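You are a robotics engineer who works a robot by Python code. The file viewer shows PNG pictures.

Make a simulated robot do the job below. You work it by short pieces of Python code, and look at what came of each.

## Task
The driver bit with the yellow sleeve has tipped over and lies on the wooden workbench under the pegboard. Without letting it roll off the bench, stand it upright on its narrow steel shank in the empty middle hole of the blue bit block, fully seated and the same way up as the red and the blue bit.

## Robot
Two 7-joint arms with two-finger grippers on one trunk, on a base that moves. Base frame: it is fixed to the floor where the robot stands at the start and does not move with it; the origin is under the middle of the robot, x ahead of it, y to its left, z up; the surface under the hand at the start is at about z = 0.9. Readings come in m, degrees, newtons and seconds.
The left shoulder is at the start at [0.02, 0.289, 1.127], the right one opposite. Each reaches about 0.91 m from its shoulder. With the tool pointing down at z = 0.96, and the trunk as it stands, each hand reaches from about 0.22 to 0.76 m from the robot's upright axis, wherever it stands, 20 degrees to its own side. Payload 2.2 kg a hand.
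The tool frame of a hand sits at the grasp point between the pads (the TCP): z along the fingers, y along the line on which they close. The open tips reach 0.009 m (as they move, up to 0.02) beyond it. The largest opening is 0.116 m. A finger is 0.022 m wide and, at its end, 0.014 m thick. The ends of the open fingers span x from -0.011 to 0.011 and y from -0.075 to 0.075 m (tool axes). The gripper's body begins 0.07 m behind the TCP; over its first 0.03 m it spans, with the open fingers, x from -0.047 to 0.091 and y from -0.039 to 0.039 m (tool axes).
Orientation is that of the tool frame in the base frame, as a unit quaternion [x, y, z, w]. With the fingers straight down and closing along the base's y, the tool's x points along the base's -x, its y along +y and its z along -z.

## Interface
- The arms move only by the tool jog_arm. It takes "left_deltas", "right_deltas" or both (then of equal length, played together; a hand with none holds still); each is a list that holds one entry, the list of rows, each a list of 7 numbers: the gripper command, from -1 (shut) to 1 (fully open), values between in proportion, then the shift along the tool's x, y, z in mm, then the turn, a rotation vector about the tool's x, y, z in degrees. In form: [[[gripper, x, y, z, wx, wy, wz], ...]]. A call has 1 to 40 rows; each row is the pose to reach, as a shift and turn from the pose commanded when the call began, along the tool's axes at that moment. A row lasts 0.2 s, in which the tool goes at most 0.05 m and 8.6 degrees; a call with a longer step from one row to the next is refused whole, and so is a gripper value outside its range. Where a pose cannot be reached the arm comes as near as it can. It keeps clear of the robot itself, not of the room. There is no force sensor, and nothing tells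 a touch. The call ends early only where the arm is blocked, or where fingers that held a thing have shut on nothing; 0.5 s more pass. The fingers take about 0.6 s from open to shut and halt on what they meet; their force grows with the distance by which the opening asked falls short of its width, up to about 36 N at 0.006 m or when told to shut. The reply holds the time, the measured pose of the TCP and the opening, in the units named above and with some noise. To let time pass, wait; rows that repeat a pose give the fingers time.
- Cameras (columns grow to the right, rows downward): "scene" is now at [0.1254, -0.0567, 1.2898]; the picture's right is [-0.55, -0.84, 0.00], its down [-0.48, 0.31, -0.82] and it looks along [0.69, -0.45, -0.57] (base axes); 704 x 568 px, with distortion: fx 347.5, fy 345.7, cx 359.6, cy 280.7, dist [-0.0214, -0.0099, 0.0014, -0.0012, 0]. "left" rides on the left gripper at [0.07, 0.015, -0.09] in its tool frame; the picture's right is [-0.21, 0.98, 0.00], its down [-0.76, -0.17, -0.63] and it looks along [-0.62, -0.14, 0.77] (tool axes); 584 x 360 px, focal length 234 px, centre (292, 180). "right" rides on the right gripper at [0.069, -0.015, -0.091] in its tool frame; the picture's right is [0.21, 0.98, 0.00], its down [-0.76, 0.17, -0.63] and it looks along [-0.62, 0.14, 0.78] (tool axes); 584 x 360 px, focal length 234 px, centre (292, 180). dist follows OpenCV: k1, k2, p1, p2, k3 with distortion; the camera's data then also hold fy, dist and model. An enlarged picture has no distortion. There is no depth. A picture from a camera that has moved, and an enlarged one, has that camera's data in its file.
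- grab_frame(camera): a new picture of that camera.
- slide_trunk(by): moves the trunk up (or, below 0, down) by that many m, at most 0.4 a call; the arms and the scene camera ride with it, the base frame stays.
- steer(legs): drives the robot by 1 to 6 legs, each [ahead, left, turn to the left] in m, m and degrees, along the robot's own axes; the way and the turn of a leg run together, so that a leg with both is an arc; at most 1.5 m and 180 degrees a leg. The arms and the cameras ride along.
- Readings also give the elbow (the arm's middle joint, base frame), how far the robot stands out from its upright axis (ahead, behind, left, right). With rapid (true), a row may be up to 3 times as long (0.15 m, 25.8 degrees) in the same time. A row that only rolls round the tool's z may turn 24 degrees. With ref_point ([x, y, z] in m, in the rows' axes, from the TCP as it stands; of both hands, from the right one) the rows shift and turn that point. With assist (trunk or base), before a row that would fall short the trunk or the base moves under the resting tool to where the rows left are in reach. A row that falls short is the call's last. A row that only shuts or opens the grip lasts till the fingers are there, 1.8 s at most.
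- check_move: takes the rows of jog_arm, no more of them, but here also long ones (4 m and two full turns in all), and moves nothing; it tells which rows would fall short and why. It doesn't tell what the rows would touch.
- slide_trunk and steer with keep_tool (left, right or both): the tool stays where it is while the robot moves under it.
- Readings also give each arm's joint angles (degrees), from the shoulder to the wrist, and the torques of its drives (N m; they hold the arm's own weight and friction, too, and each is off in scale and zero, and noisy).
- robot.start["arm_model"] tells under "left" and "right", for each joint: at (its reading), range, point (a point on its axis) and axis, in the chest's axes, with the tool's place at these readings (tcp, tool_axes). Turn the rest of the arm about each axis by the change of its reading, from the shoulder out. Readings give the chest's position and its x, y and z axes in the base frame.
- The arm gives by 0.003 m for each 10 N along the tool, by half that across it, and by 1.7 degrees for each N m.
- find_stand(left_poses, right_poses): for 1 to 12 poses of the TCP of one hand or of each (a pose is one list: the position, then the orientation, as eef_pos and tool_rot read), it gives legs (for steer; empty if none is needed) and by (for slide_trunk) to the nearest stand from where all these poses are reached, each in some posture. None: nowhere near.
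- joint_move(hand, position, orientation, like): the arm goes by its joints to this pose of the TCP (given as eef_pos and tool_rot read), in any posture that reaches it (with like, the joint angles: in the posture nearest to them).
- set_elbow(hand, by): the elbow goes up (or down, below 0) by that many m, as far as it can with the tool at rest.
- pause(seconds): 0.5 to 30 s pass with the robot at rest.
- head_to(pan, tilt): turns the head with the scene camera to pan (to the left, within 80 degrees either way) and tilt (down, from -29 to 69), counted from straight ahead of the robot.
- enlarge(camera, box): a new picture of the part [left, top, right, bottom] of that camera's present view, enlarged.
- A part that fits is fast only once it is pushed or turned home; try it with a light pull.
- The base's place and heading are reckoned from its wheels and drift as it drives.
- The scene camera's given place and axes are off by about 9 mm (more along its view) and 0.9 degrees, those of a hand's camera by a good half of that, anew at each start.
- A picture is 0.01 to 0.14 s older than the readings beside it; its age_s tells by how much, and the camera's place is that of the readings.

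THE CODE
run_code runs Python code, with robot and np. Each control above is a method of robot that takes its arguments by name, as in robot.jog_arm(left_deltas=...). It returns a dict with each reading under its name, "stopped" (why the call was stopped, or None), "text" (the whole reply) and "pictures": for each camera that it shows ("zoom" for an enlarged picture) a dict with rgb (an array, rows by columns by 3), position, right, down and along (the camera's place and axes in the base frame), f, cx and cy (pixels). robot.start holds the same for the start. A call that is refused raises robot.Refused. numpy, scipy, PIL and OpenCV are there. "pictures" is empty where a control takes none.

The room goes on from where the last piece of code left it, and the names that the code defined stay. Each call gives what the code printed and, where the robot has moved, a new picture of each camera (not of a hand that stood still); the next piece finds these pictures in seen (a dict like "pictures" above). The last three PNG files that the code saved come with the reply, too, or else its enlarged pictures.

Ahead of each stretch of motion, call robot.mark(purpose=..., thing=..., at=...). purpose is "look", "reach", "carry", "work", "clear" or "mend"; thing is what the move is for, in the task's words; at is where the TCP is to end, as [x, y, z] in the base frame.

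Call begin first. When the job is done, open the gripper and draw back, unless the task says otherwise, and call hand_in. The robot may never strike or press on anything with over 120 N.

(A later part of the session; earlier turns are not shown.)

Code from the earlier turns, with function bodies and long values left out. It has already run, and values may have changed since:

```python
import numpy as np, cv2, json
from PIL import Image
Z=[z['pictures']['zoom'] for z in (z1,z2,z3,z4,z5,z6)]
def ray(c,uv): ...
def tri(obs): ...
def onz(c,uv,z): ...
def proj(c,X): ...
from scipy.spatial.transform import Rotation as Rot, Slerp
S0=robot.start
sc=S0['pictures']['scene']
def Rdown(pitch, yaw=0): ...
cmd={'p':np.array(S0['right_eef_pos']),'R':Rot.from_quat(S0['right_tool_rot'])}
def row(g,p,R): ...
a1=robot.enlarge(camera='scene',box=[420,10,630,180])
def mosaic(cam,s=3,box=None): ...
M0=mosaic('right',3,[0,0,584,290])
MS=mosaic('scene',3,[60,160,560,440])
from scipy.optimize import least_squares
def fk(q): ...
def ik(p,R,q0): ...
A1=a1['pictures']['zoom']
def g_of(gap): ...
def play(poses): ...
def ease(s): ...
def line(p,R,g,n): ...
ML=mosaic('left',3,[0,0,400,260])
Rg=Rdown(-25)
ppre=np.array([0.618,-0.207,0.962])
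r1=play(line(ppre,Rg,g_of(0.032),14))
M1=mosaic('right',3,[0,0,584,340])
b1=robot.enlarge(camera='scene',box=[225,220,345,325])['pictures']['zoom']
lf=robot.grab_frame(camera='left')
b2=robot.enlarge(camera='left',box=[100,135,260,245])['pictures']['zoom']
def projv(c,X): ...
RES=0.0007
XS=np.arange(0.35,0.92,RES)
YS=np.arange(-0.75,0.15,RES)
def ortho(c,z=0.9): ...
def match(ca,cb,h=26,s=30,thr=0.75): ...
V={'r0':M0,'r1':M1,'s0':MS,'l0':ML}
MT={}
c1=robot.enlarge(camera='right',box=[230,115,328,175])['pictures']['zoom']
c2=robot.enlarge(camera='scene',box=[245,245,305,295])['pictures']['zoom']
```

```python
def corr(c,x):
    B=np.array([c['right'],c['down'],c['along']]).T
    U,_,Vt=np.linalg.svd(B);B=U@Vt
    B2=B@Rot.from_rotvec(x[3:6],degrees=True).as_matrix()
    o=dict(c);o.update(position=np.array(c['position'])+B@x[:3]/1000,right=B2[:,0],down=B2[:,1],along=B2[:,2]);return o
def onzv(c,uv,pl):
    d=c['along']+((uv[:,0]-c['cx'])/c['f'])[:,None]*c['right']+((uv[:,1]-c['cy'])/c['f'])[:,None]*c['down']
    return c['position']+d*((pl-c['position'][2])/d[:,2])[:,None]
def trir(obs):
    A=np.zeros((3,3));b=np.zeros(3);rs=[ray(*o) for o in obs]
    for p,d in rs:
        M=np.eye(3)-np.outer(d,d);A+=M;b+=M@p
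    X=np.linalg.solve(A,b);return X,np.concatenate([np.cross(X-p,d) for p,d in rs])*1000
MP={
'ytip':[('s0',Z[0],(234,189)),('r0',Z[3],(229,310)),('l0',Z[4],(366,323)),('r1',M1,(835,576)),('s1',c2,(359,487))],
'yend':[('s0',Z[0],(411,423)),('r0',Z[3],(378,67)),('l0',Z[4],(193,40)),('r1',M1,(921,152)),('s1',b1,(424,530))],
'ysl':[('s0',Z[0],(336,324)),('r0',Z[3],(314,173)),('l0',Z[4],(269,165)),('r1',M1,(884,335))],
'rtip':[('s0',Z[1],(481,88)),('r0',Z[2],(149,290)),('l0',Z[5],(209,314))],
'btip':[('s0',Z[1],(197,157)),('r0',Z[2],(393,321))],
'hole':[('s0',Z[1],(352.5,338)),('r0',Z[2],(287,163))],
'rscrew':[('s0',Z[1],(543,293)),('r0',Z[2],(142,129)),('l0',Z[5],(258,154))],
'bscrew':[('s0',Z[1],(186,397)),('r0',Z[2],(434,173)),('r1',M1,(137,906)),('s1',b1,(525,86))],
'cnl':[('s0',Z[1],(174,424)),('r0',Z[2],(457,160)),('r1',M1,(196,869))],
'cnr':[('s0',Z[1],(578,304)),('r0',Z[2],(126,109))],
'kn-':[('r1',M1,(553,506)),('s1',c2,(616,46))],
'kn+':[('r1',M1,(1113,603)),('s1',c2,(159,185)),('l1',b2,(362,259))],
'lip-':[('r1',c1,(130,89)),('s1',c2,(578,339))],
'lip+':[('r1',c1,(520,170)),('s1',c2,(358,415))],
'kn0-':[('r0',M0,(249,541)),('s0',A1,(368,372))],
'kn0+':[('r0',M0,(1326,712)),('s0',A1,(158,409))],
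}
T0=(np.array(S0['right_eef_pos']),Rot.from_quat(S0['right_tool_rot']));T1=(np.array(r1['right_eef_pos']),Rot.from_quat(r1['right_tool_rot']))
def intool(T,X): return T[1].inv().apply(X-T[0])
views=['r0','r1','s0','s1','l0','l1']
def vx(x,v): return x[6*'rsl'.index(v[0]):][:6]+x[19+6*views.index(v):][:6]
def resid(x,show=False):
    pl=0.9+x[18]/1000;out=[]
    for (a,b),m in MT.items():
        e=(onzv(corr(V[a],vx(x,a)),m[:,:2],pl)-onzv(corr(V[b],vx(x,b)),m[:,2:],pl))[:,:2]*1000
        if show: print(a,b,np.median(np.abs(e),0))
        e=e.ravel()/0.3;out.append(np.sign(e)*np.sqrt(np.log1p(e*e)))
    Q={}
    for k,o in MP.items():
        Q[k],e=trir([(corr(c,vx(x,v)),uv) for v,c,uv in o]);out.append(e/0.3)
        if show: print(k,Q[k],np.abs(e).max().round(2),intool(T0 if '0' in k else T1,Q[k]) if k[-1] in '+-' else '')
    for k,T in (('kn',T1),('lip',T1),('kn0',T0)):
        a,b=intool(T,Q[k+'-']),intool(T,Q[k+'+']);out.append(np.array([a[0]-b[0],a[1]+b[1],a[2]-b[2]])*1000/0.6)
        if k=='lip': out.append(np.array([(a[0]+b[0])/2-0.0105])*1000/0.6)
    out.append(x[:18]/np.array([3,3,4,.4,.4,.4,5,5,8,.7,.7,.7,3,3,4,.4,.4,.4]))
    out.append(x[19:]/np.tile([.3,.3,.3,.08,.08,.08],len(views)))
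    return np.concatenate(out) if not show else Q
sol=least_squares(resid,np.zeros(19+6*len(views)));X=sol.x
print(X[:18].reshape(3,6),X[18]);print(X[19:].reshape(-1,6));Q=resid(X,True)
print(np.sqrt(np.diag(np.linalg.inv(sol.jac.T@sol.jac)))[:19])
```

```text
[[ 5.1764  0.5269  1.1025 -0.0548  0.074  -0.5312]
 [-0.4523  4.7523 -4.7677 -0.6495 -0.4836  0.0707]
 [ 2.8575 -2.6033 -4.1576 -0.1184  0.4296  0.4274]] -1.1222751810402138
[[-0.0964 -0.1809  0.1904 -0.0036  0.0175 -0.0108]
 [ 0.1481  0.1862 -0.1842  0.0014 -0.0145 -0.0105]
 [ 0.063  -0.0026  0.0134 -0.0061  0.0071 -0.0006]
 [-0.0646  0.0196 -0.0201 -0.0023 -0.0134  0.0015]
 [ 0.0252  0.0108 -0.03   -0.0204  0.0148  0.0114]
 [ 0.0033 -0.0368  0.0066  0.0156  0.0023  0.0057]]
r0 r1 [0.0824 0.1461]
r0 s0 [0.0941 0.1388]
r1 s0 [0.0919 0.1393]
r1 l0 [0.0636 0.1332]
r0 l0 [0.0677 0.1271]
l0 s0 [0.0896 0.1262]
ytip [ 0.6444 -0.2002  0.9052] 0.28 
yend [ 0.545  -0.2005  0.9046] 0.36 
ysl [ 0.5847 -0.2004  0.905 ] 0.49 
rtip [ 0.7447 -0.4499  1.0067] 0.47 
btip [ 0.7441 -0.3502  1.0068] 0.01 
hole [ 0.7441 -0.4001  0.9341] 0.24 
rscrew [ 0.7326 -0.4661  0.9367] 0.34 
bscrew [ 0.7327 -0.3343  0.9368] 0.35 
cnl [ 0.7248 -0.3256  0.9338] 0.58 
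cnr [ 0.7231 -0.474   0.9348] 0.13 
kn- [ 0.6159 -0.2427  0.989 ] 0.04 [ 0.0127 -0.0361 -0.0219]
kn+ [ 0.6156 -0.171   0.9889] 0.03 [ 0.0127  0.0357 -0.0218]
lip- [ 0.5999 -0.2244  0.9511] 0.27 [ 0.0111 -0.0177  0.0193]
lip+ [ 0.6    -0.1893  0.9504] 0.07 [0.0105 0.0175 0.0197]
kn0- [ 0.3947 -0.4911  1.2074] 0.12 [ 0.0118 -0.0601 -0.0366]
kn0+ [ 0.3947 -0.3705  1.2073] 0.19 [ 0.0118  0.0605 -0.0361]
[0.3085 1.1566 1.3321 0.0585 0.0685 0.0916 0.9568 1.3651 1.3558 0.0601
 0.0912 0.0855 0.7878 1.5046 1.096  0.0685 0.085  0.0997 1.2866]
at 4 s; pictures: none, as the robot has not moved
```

```python
pg=np.array([0.6153,-0.2006,0.9228])
robot.mark(purpose='reach',thing='driver bit with the yellow sleeve',at=list(pg))
r2=play(line(pg,Rg,g_of(0.032),6))
T2=(np.array(r2['right_eef_pos']),Rot.from_quat(r2['right_tool_rot']))
d1=robot.enlarge(camera='right',box=[170,10,400,200])['pictures']['zoom']
d2=robot.enlarge(camera='scene',box=[250,265,325,325])['pictures']['zoom']
d3=robot.enlarge(camera='left',box=[155,145,245,205])['pictures']['zoom']
for c,x in ((d1,X[:6]),(d2,X[6:12]),(d3,X[12:18])):
    cc=corr(c,x);print([projv(cc,Q[k]).round(1) for k in ('ytip','ysl','yend')],[projv(cc,T2[0]+T2[1].apply(intool(T1,Q[k]))).round(1) for k in ('lip-','lip+')])
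```

```text
stopped None t 5.8 pos [0.6144, -0.2009, 0.9241] err mm [-0.9 -0.3  1.3] rot err [-0.0623  0.07    0.2486] gap 0.0311
q [107.0, -11.6, -11.1, 37.8, 15.8, -94.8, 2.3] tau [26.98, 0.94, -0.7, -6.85, 0.05, -0.39, -0.12] chest [0.0061, -0.0003, 1.1261]
[array([260.1, 390.7]), array([298.2, 196.1]), array([328.3,  41.1])] [array([224.4, 224.9]), array([350. , 251.3])]
[array([239.3, 217. ]), array([360.9, 377.5]), array([451.8, 498.2])] [array([422.1, 285.5]), array([247. , 351.2])]
[array([334.6, 284.3]), array([237.8, 126. ]), array([162.7,   1.9])] [array([189.6, 184.8]), array([308.6, 161.1])]
at 6 s; pictures: scene, right, 066_zoom.png, 067_zoom.png, 068_zoom.png
```

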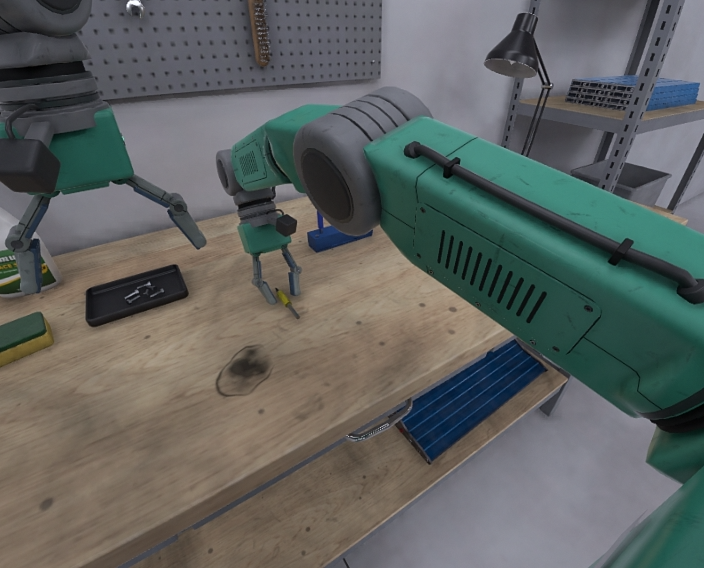

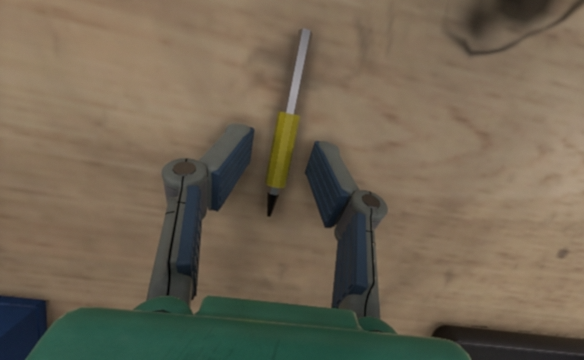

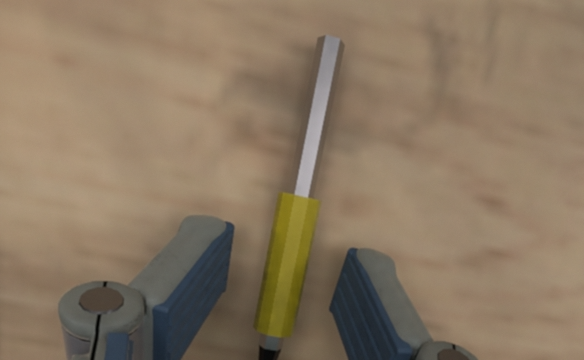

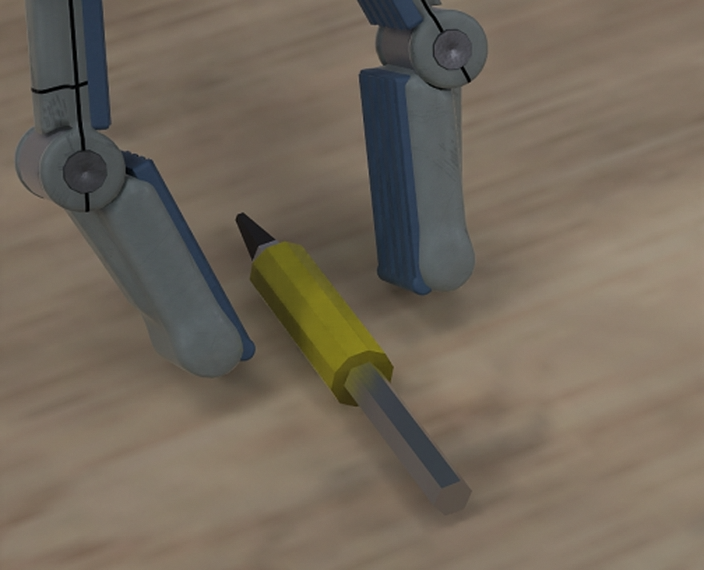

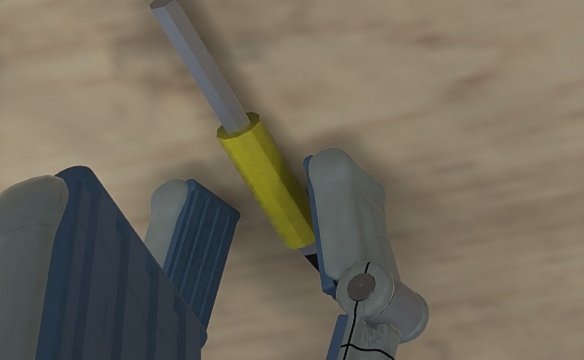

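```python
pg2=pg+np.array([0.0003,0.0011,-0.0007])
robot.mark(purpose='reach',thing='driver bit with the yellow sleeve',at=list(pg2))
r3=play([(g_of(0.025),(pg+pg2)/2,Rg),(g_of(0.019),pg2,Rg),(g_of(0.013),pg2,Rg),(-1,pg2,Rg)])
T3=(np.array(r3['right_eef_pos']),Rot.from_quat(r3['right_tool_rot']))
e1=robot.enlarge(camera='right',box=[140,20,440,230])['pictures']['zoom']
e2=robot.enlarge(camera='scene',box=[250,265,325,325])['pictures']['zoom']
e3=robot.enlarge(camera='left',box=[155,140,245,200])['pictures']['zoom']
```

```text
stopped None t 7.2 pos [0.6152, -0.1988, 0.9238] err mm [-0.4  0.7  1.7] rot err [-0.2859 -0.1784  0.298 ] gap 0.0108
q [106.7, -11.7, -11.2, 37.2, 15.8, -94.9, 2.5] tau [26.82, 1.67, -0.72, -7.37, 0.1, -0.53, -0.02] chest [0.0062, -0.0003, 1.1261]
at 7 s; pictures: scene, right, 071_zoom.png, 072_zoom.png, 073_zoom.png
```

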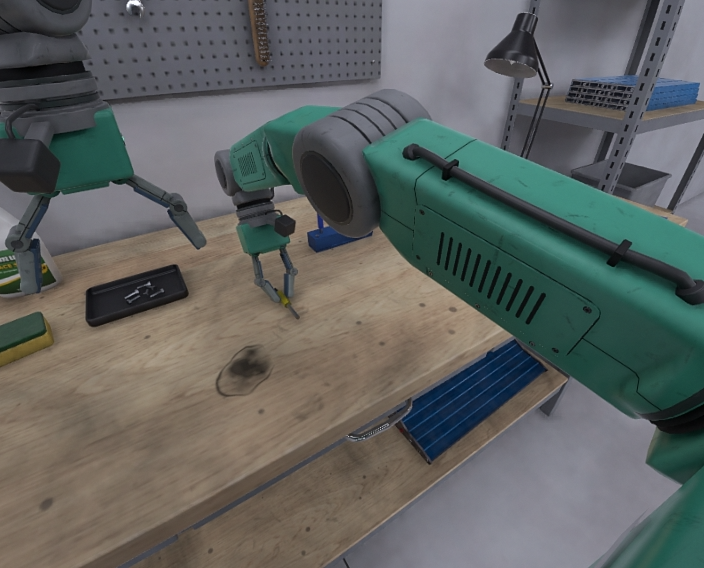

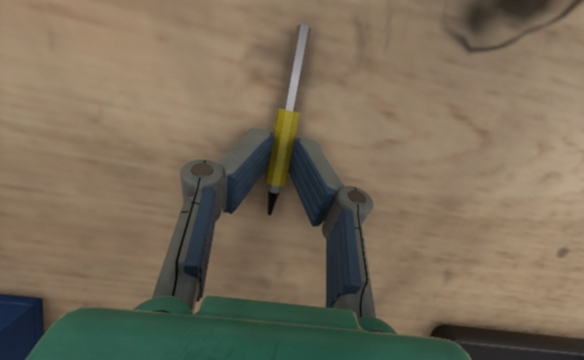

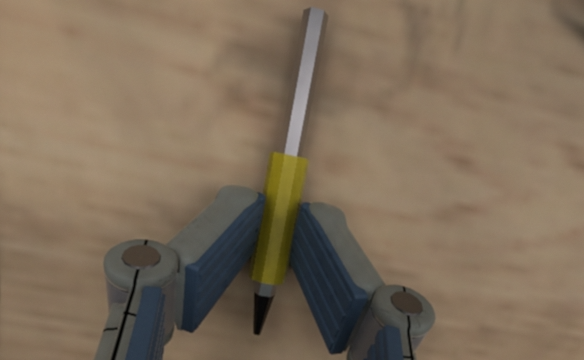

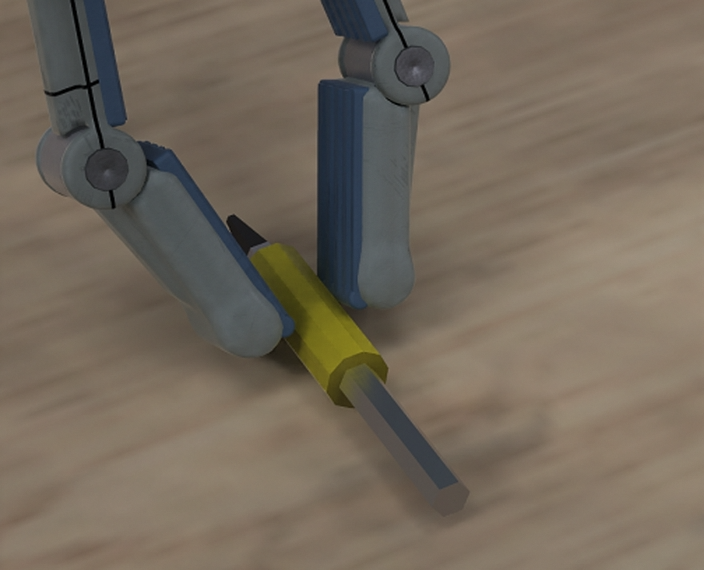

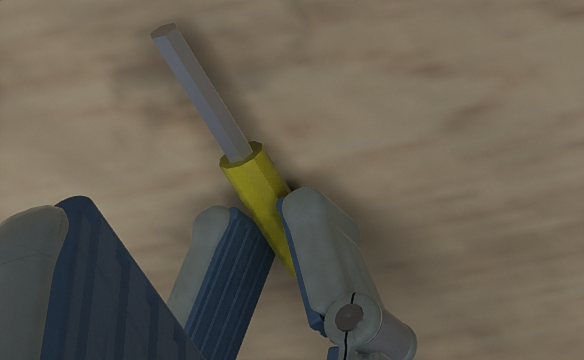

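```python
pl_=pg2+np.array([-0.004,0,0.045])
robot.mark(purpose='carry',thing='driver bit with the yellow sleeve',at=list(pl_))
r4=play(line(pl_,Rg,-1,4))
T4=(np.array(r4['right_eef_pos']),Rot.from_quat(r4['right_tool_rot']))
F1=mosaic('right',5,[215,10,375,230])
f2=robot.enlarge(camera='scene',box=[245,245,320,305])['pictures']['zoom']
f3=robot.enlarge(camera='left',box=[145,150,235,210])['pictures']['zoom']
Image.fromarray(F1['rgb']).save('f1.png');Image.fromarray(f2['rgb']).save('f2.png');Image.fromarray(f3['rgb']).save('f3.png')
```

```text
stopped None t 8.4 pos [0.6116, -0.1991, 0.9674] err mm [0.  0.4 0.3] rot err [-0.1989 -0.1785  0.1614] gap 0.0108
q [111.6, -11.8, -10.6, 39.4, 15.7, -97.6, 2.4] tau [26.28, 2.6, -1.01, -7.35, 0.02, -0.59, -0.08] chest [0.0061, -0.0003, 1.126]
at 8 s; pictures: scene, right, f1.png, f2.png, f3.png
```

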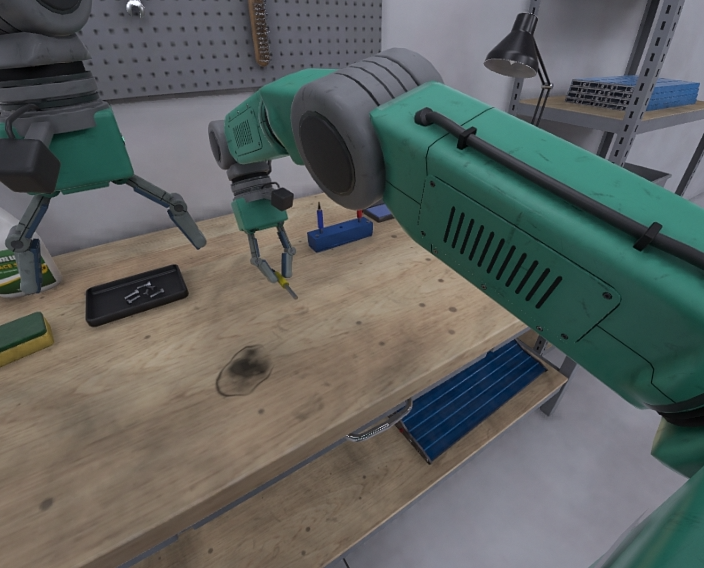

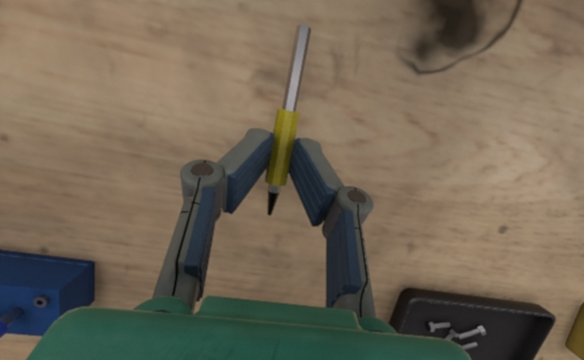

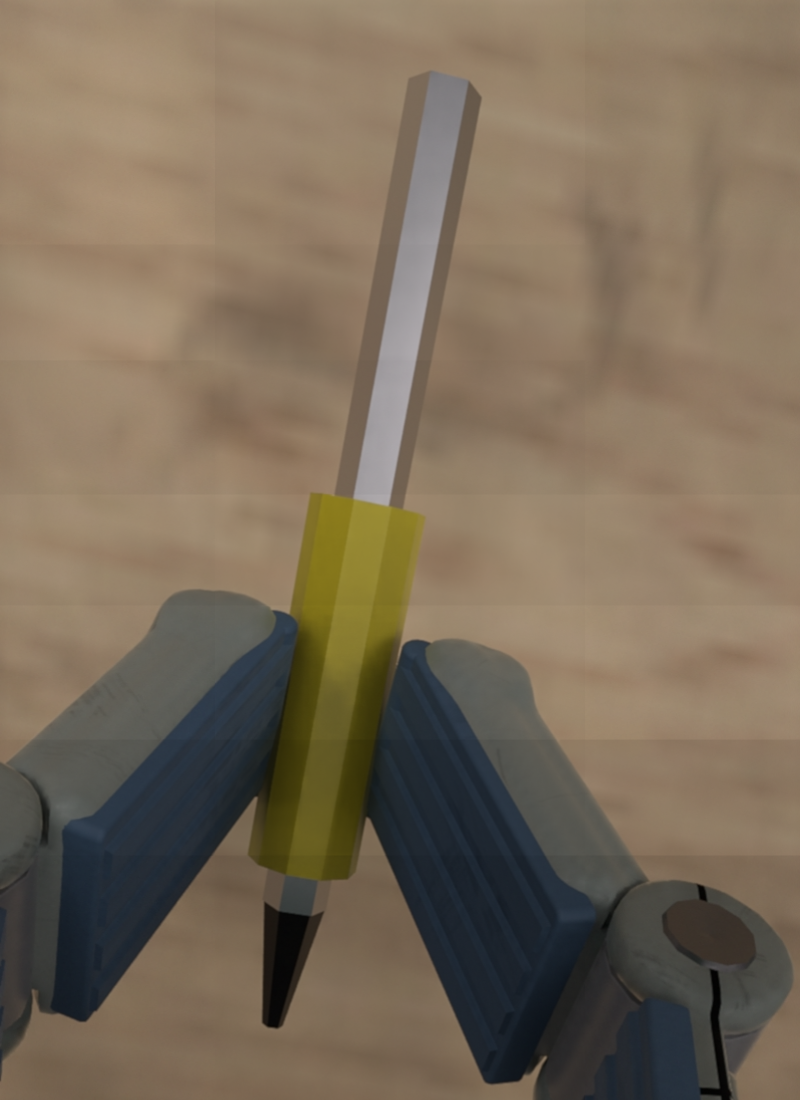

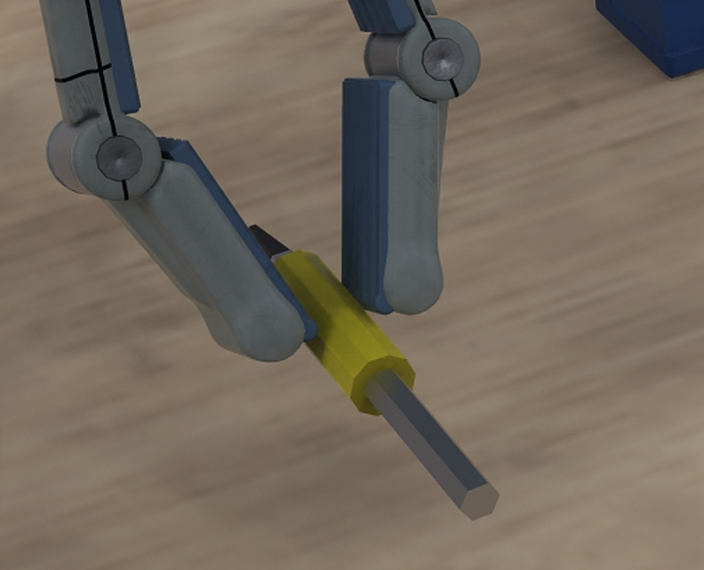

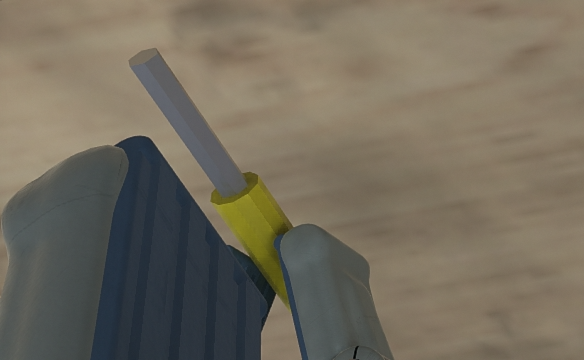

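```python
XR,XSc,XL=X[:6],vx(X,'s1'),vx(X,'l1')
B={}
for k,o in {'end':[(445,88),(480,502),(143.5,57)],'sl':[(368,504),(382,385),(235,188)],'tip':[(273,1024),(253,229)]}.items():
    Xk,e=trir([(corr(c,x),uv) for (c,x),uv in zip(((F1,XR),(f2,XSc),(f3,XL)),o)])
    B[k]=intool(T4,Xk);print(k,Xk,B[k],np.abs(e).max())
ax=B['tip']-B['end'];print(np.linalg.norm(ax));ax/=np.linalg.norm(ax);print(ax,np.degrees(np.arcsin(ax[1:])))
def upright(R,ax):
    w=R.apply(ax);v=np.cross(w,[0,0,1.]);return Rot.from_rotvec(v/np.linalg.norm(v)*np.arcsin(np.linalg.norm(v)))*R
H=Q['hole'].copy()
def carry(yaw,n=22):
    Rp=upright(Rdown(65,yaw),ax);pp=H+[0,0,0.015]-Rp.apply(B['end'])
    c=[cmd['p'],cmd['p']+[-0.02,-0.06,0.11],pp+[-0.10*np.cos(np.radians(yaw)),-0.03,0.06],pp]
    sl=Slerp([0,1],Rot.concatenate([cmd['R'],Rp]));out=[]
    for i in range(1,n+1):
        s=ease(i/n);p=(1-s)**3*c[0]+3*(1-s)**2*s*c[1]+3*(1-s)*s*s*c[2]+s**3*c[3]
        out.append((-1,p,sl(ease(min(1,i/(n-2))))))
    return out
for yaw in (10,20,28):
    path=carry(yaw);q=np.array(r4['right_joint angles'])
    print(yaw,robot.check_move(right_deltas=[[row(*x) for x in path]])['text'])
    for i,(g,p,R) in enumerate(path):
        q,e=ik(p,R,q)
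        if i%3==0: print(p,p+R.apply(B['end']),(p+R.apply([0.105,-0.015,-0.11]))[2].round(3),q.round(0),round(e,2))
    pts_=fk(q)[2];print([projv(sc,x).round(0) for x in pts_[3:]],projv(sc,H))
```

```text
end [ 0.5404 -0.2004  0.9493] [ 0.057  -0.0011  0.0463] 0.7964127494968533
sl [ 0.5802 -0.1997  0.9495] [ 0.021  -0.0005  0.0294] 0.9940272276695947
tip [ 0.6395 -0.199   0.9501] [-0.0326  0.0001  0.004 ] 0.714284737980542
0.09908032215013993
[-0.9038  0.0112 -0.4278] [  0.644  -25.3292]
10 every row is in reach
[ 0.6112 -0.2006  0.9691] [ 0.5402 -0.2017  0.9503] 1.113 [110. -11. -11.  37.  16. -98.   2.] 0.0
[ 0.6077 -0.2176  0.9935] [ 0.5403 -0.2192  0.9643] 1.128 [122. -12. -10.  55.  16. -84.  -2.] 0.0
[ 0.6071 -0.2577  1.0283] [ 0.5503 -0.2598  0.9818] 1.137 [135. -10. -10.  74.  18. -63. -11.] 0.0
[ 0.6178 -0.3152  1.0534] [ 0.5799 -0.3169  0.9905] 1.121 [145.  -2.  -8.  89.  19. -39. -22.] 0.0
[ 0.6434 -0.3698  1.0587] [ 0.6287 -0.3701  0.9868] 1.076 [148.  14.  -3.  97.  17. -14. -35.] 0.0
[ 0.679  -0.4009  1.0467] [ 0.6845 -0.3994  0.9735] 1.023 [142.  33.   9.  97.   8.   5. -45.] 0.0
[ 0.7123 -0.4059  1.0291] [ 0.7287 -0.4032  0.9576] 0.983 [132.  41.  22.  92.  -1.  12. -48.] 0.0
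[ 0.7268 -0.4029  1.0205] [ 0.7441 -0.4001  0.9491] 0.972 [128.  41.  24.  89.  -2.  12. -47.] 0.0
[array([711.,  58.]), array([574., 100.]), array([415., 177.]), array([392., 184.])] [336.9314 232.7852]
20 every row is in reach
[ 0.6112 -0.2006  0.9691] [ 0.5402 -0.2017  0.9504] 1.113 [110. -11. -11.  37.  16. -98.   2.] 0.0
[ 0.6078 -0.2176  0.9935] [ 0.5404 -0.2199  0.9643] 1.127 [122. -11. -10.  54.  16. -84.  -4.] 0.0
[ 0.6077 -0.2581  1.0283] [ 0.5509 -0.2615  0.9819] 1.137 [135.  -8.  -9.  73.  18. -64. -14.] 0.0
[ 0.6196 -0.3164  1.0534] [ 0.5816 -0.3191  0.9906] 1.12 [144.   2.  -7.  87.  19. -40. -28.] 0.0
[ 0.6459 -0.3719  1.0587] [ 0.6309 -0.372   0.9868] 1.076 [147.  20.   0.  94.  16. -19. -44.] 0.0
[ 0.6813 -0.4036  1.0467] [ 0.6863 -0.4003  0.9735] 1.022 [140.  39.  14.  92.   9.  -5. -57.] 0.0
[ 0.7136 -0.4089  1.0291] [ 0.7294 -0.4033  0.9576] 0.983 [126.  49.  32.  87.   3.  -0. -65.] 0.0
[ 0.7275 -0.4059  1.0205] [ 0.7441 -0.4001  0.9491] 0.972 [122.  48.  36.  84.   2.  -1. -66.] 0.0
[array([715., 104.]), array([587., 124.]), array([427., 172.]), array([401., 180.])] [336.9314 232.7852]
28 every row is in reach
[ 0.6112 -0.2006  0.9691] [ 0.5402 -0.2018  0.9504] 1.113 [110. -11. -11.  37.  16. -98.   2.] 0.0
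[ 0.6079 -0.2177  0.9935] [ 0.5405 -0.2205  0.9644] 1.127 [122. -11. -10.  54.  16. -84.  -4.] 0.0
[ 0.6086 -0.2585  1.0283] [ 0.5518 -0.2628  0.982 ] 1.137 [135.  -7.  -8.  73.  17. -64. -16.] 0.0
[ 0.6218 -0.3173  1.0534] [ 0.5836 -0.3209  0.9908] 1.119 [144.   4.  -5.  86.  18. -42. -32.] 0.0
[ 0.6491 -0.3735  1.0587] [ 0.6337 -0.3735  0.9869] 1.075 [145.  23.   2.  90.  16. -24. -50.] 0.0
[ 0.6843 -0.4057  1.0467] [ 0.6886 -0.401   0.9735] 1.022 [137.  42.  17.  87.  12. -14. -67.] 0.0
[ 0.7154 -0.4111  1.0291] [ 0.7302 -0.4034  0.9576] 0.983 [123.  50.  35.  82.  10. -12. -78.] 0.0
[ 0.7285 -0.4081  1.0205] [ 0.7441 -0.4001  0.9491] 0.972 [119.  49.  38.  78.  11. -12. -80.] 0.0
[array([707., 118.]), array([587., 130.]), array([434., 168.]), array([406., 177.])] [336.9314 232.7852]
at 8 s; pictures: scene
```

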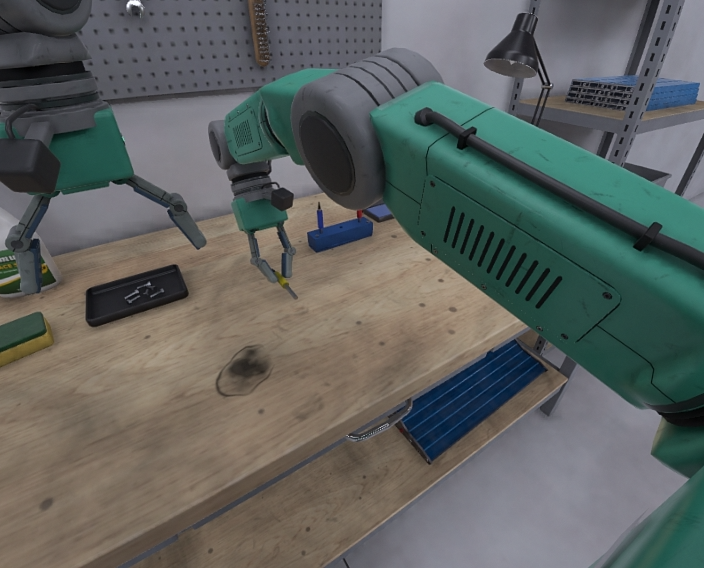

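```python
path=carry(10,24)
robot.mark(purpose='carry',thing='driver bit with the yellow sleeve',at=list(path[-1][1]))
r5=play(path)
T5=(np.array(r5['right_eef_pos']),Rot.from_quat(r5['right_tool_rot']))
G1=mosaic('right',4,[130,0,450,230])
g2=robot.enlarge(camera='scene',box=[290,175,390,255])['pictures']['zoom']
Image.fromarray(G1['rgb']).save('g1.png');Image.fromarray(g2['rgb']).resize((1408,1140),Image.BICUBIC).save('g2.png')
```

```text
stopped stopped in row 12 (right hand): the held thing left the tool; the commanded pose is now the measured one t 11.1 pos [0.6198, -0.3193, 1.0564] err mm [-106.9755   83.6055   35.9355] rot err [-4.4128 43.4821 -3.5581] gap 0.0
q [146.2, -2.7, -9.7, 90.4, 21.7, -37.7, -25.0] tau [20.21, -0.31, -1.36, -6.99, 0.09, 0.33, -0.02] chest [0.0036, -0.0021, 1.1254]
at 11 s; pictures: scene, right, g1.png, g2.png
```

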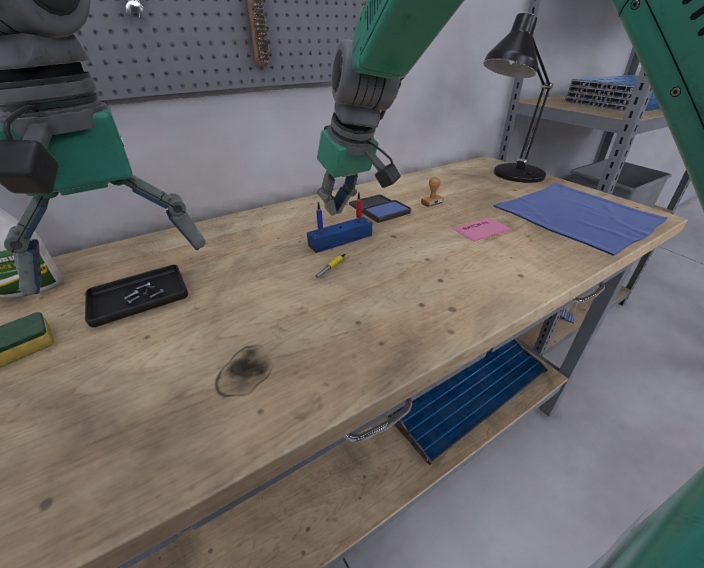

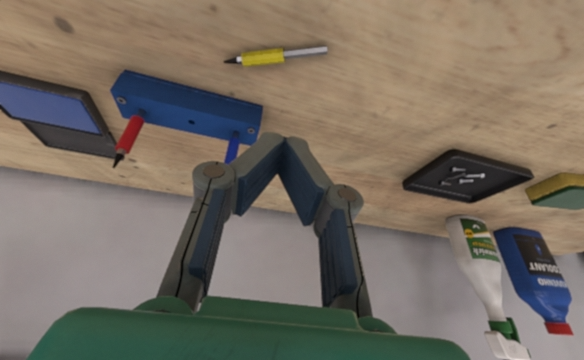

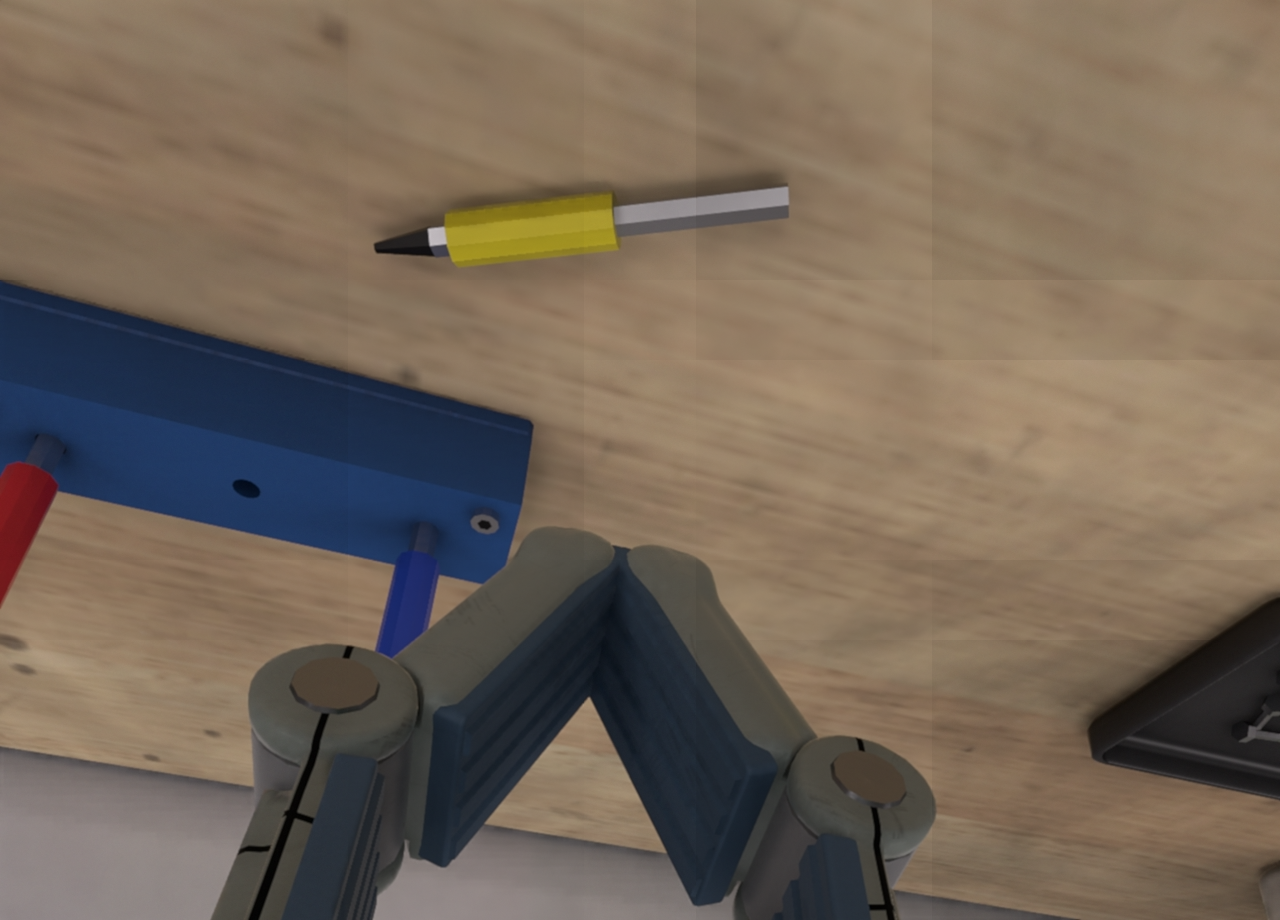

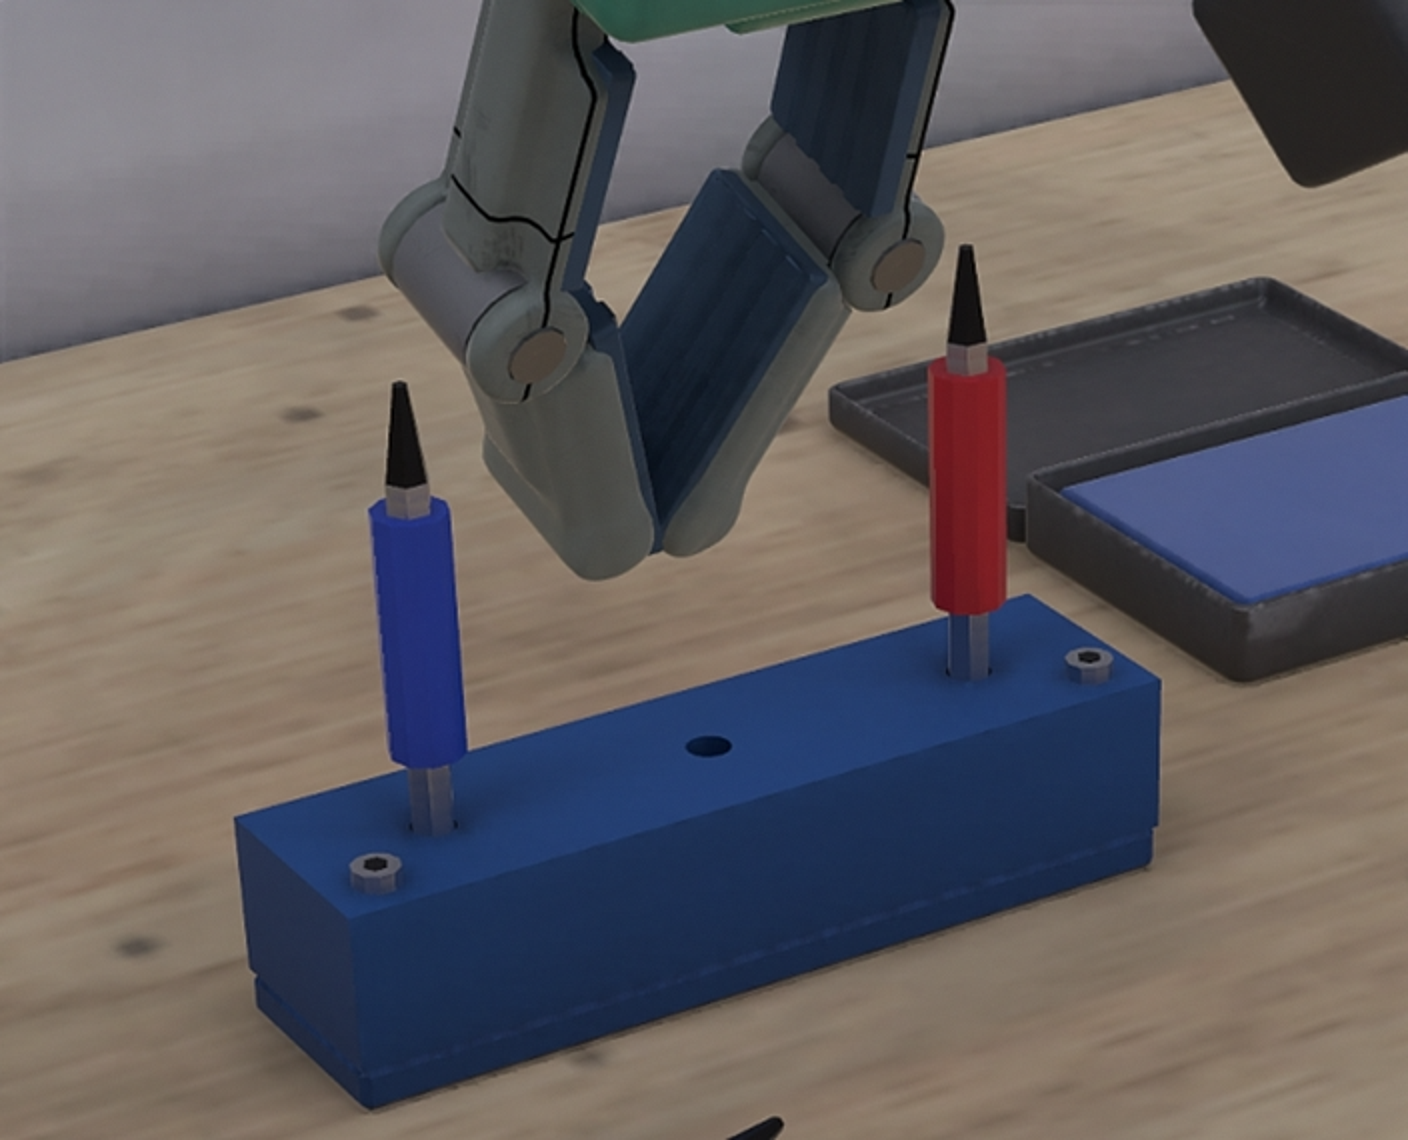

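```python
cmd['p'],cmd['R']=T5[0].copy(),T5[1]
print(r5['text'])
for k,o in {'end':[(315.5,12),(451,498),(162,31)],'sl':[(289,155),(358,379),(240,154)],'tip':[(257,333),(231,218)],'kn-':[(141,257),(414,66)],'kn+':[(406,302),(106,169),(349,317)],'lip-':[(259,199),(355,299)],'lip+':[(306,208),(286,328)]}.items():
    Xk,e=trir([(corr(c,x),uv) for (c,x),uv in zip(((e1,XR),(e2,XSc),(e3,XL)),o)]);print('t7',k,Xk,intool(T3,Xk),np.abs(e).max().round(2))
for k,o in {'kn+':[(709,933),(119,158)],'lip-':[(283,626),(381,304)],'lip+':[(416,654),(308,331)]}.items():
    Xk,e=trir([(corr(c,x),uv) for (c,x),uv in zip(((F1,XR),(f2,XSc)),o)]);print('t8',k,intool(T4,Xk),np.abs(e).max().round(2))
k=F1['f']/e1['f'];w=cv2.warpAffine(e1['rgb'],np.array([[k,0,F1['cx']-k*e1['cx']+(k-1)/2],[0,k,F1['cy']-k*e1['cy']+(k-1)/2]]),F1['rgb'].shape[1::-1],flags=cv2.INTER_CUBIC)
Image.fromarray(np.hstack([w,F1['rgb']])).save('cmp.png')
h2=robot.enlarge(camera='scene',box=[300,240,360,290])['pictures']['zoom'];Image.fromarray(h2['rgb']).save('h2.png')
M5=mosaic('right',3,[0,0,584,230])
for k,uv in {'end':(789,201),'sl':(615,221),'sl2':(451,239),'tip':(376,247)}.items(): print(k,onz(corr(G1,XR),uv,0.905))
print(onz(corr(G1,XR),(246,488),0.9341))
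```

```text
t: 11.1
left_eef_pos: [0.4741, -0.0109, 1.1259]
left_tool_rot: [0.0, 1.0, 0.0, -0.001]
left_finger_gap: 0.1142
left_joint angles: [149.7, -10.7, 37.7, 79.8, -11.2, -70.1, 41.5]
left_joint torques: [22.93, 11.75, -0.03, -8.18, -0.22, -0.25, 0.27]
left_elbow: [0.2209, 0.2019, 1.4234]
right_eef_pos: [0.6198, -0.3193, 1.0564]
right_tool_rot: [-0.041, 0.982, 0.026, 0.181]
right_finger_gap: 0.0
right_joint angles: [146.2, -2.7, -9.7, 90.4, 21.7, -37.7, -25.0]
right_joint torques: [20.21, -0.31, -1.36, -6.99, 0.09, 0.33, -0.02]
right_elbow: [0.2468, -0.2763, 1.4135]
right joints allow a turn about the tool's z of: [100.0, -200.0]
trunk travel left (down, up): [-0.271, 0.219]
robot x, y, heading: [0.0033, 0.0001, 0.1]
stands out: [0.638, 0.274, 0.354, 0.386]
chest position: [0.0036, -0.0021, 1.1254]
chest axes: [[1.0, 0.0, -0.0044], [0.0, 1.0, 0.0016], [0.0044, -0.0016, 1.0]]
head pan, tilt: [-33.2, 34.4]
stopped in row 12 (right hand): the held thing left the tool; the commanded pose is now the measured one
t7 end [ 0.5448 -0.2002  0.9047] [ 0.0559 -0.0009  0.0469] 0.19
t7 sl [ 0.5846 -0.1996  0.9047] [ 0.0197 -0.0006  0.0302] 0.27
t7 tip [ 0.6443 -0.1984  0.9056] [-0.034   0.0003  0.0043] 0.19
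t7 kn- [ 0.6134 -0.2289  0.948 ] [ 0.0118 -0.0302 -0.0211] 0.07
t7 kn+ [ 0.613  -0.1689  0.9476] [ 0.0119  0.0298 -0.0209] 0.3
t7 lip- [ 0.5993 -0.2062  0.9114] [ 0.0093 -0.0073  0.0179] 0.18
t7 lip+ [ 0.5991 -0.1919  0.9108] [0.0092 0.007  0.0185] 0.05
t8 kn+ [ 0.0135  0.0296 -0.0213] 0.8
t8 lip- [ 0.0119 -0.0073  0.0171] 0.79
t8 lip+ [0.0115 0.0067 0.0177] 0.76
end [ 0.6363 -0.2849  0.905 ]
sl [ 0.6536 -0.3211  0.905 ]
sl2 [ 0.6705 -0.3573  0.905 ]
tip [ 0.6786 -0.3745  0.905 ]
[ 0.7431 -0.4013  0.9341]
at 11 s; pictures: cmp.png, h2.png
```

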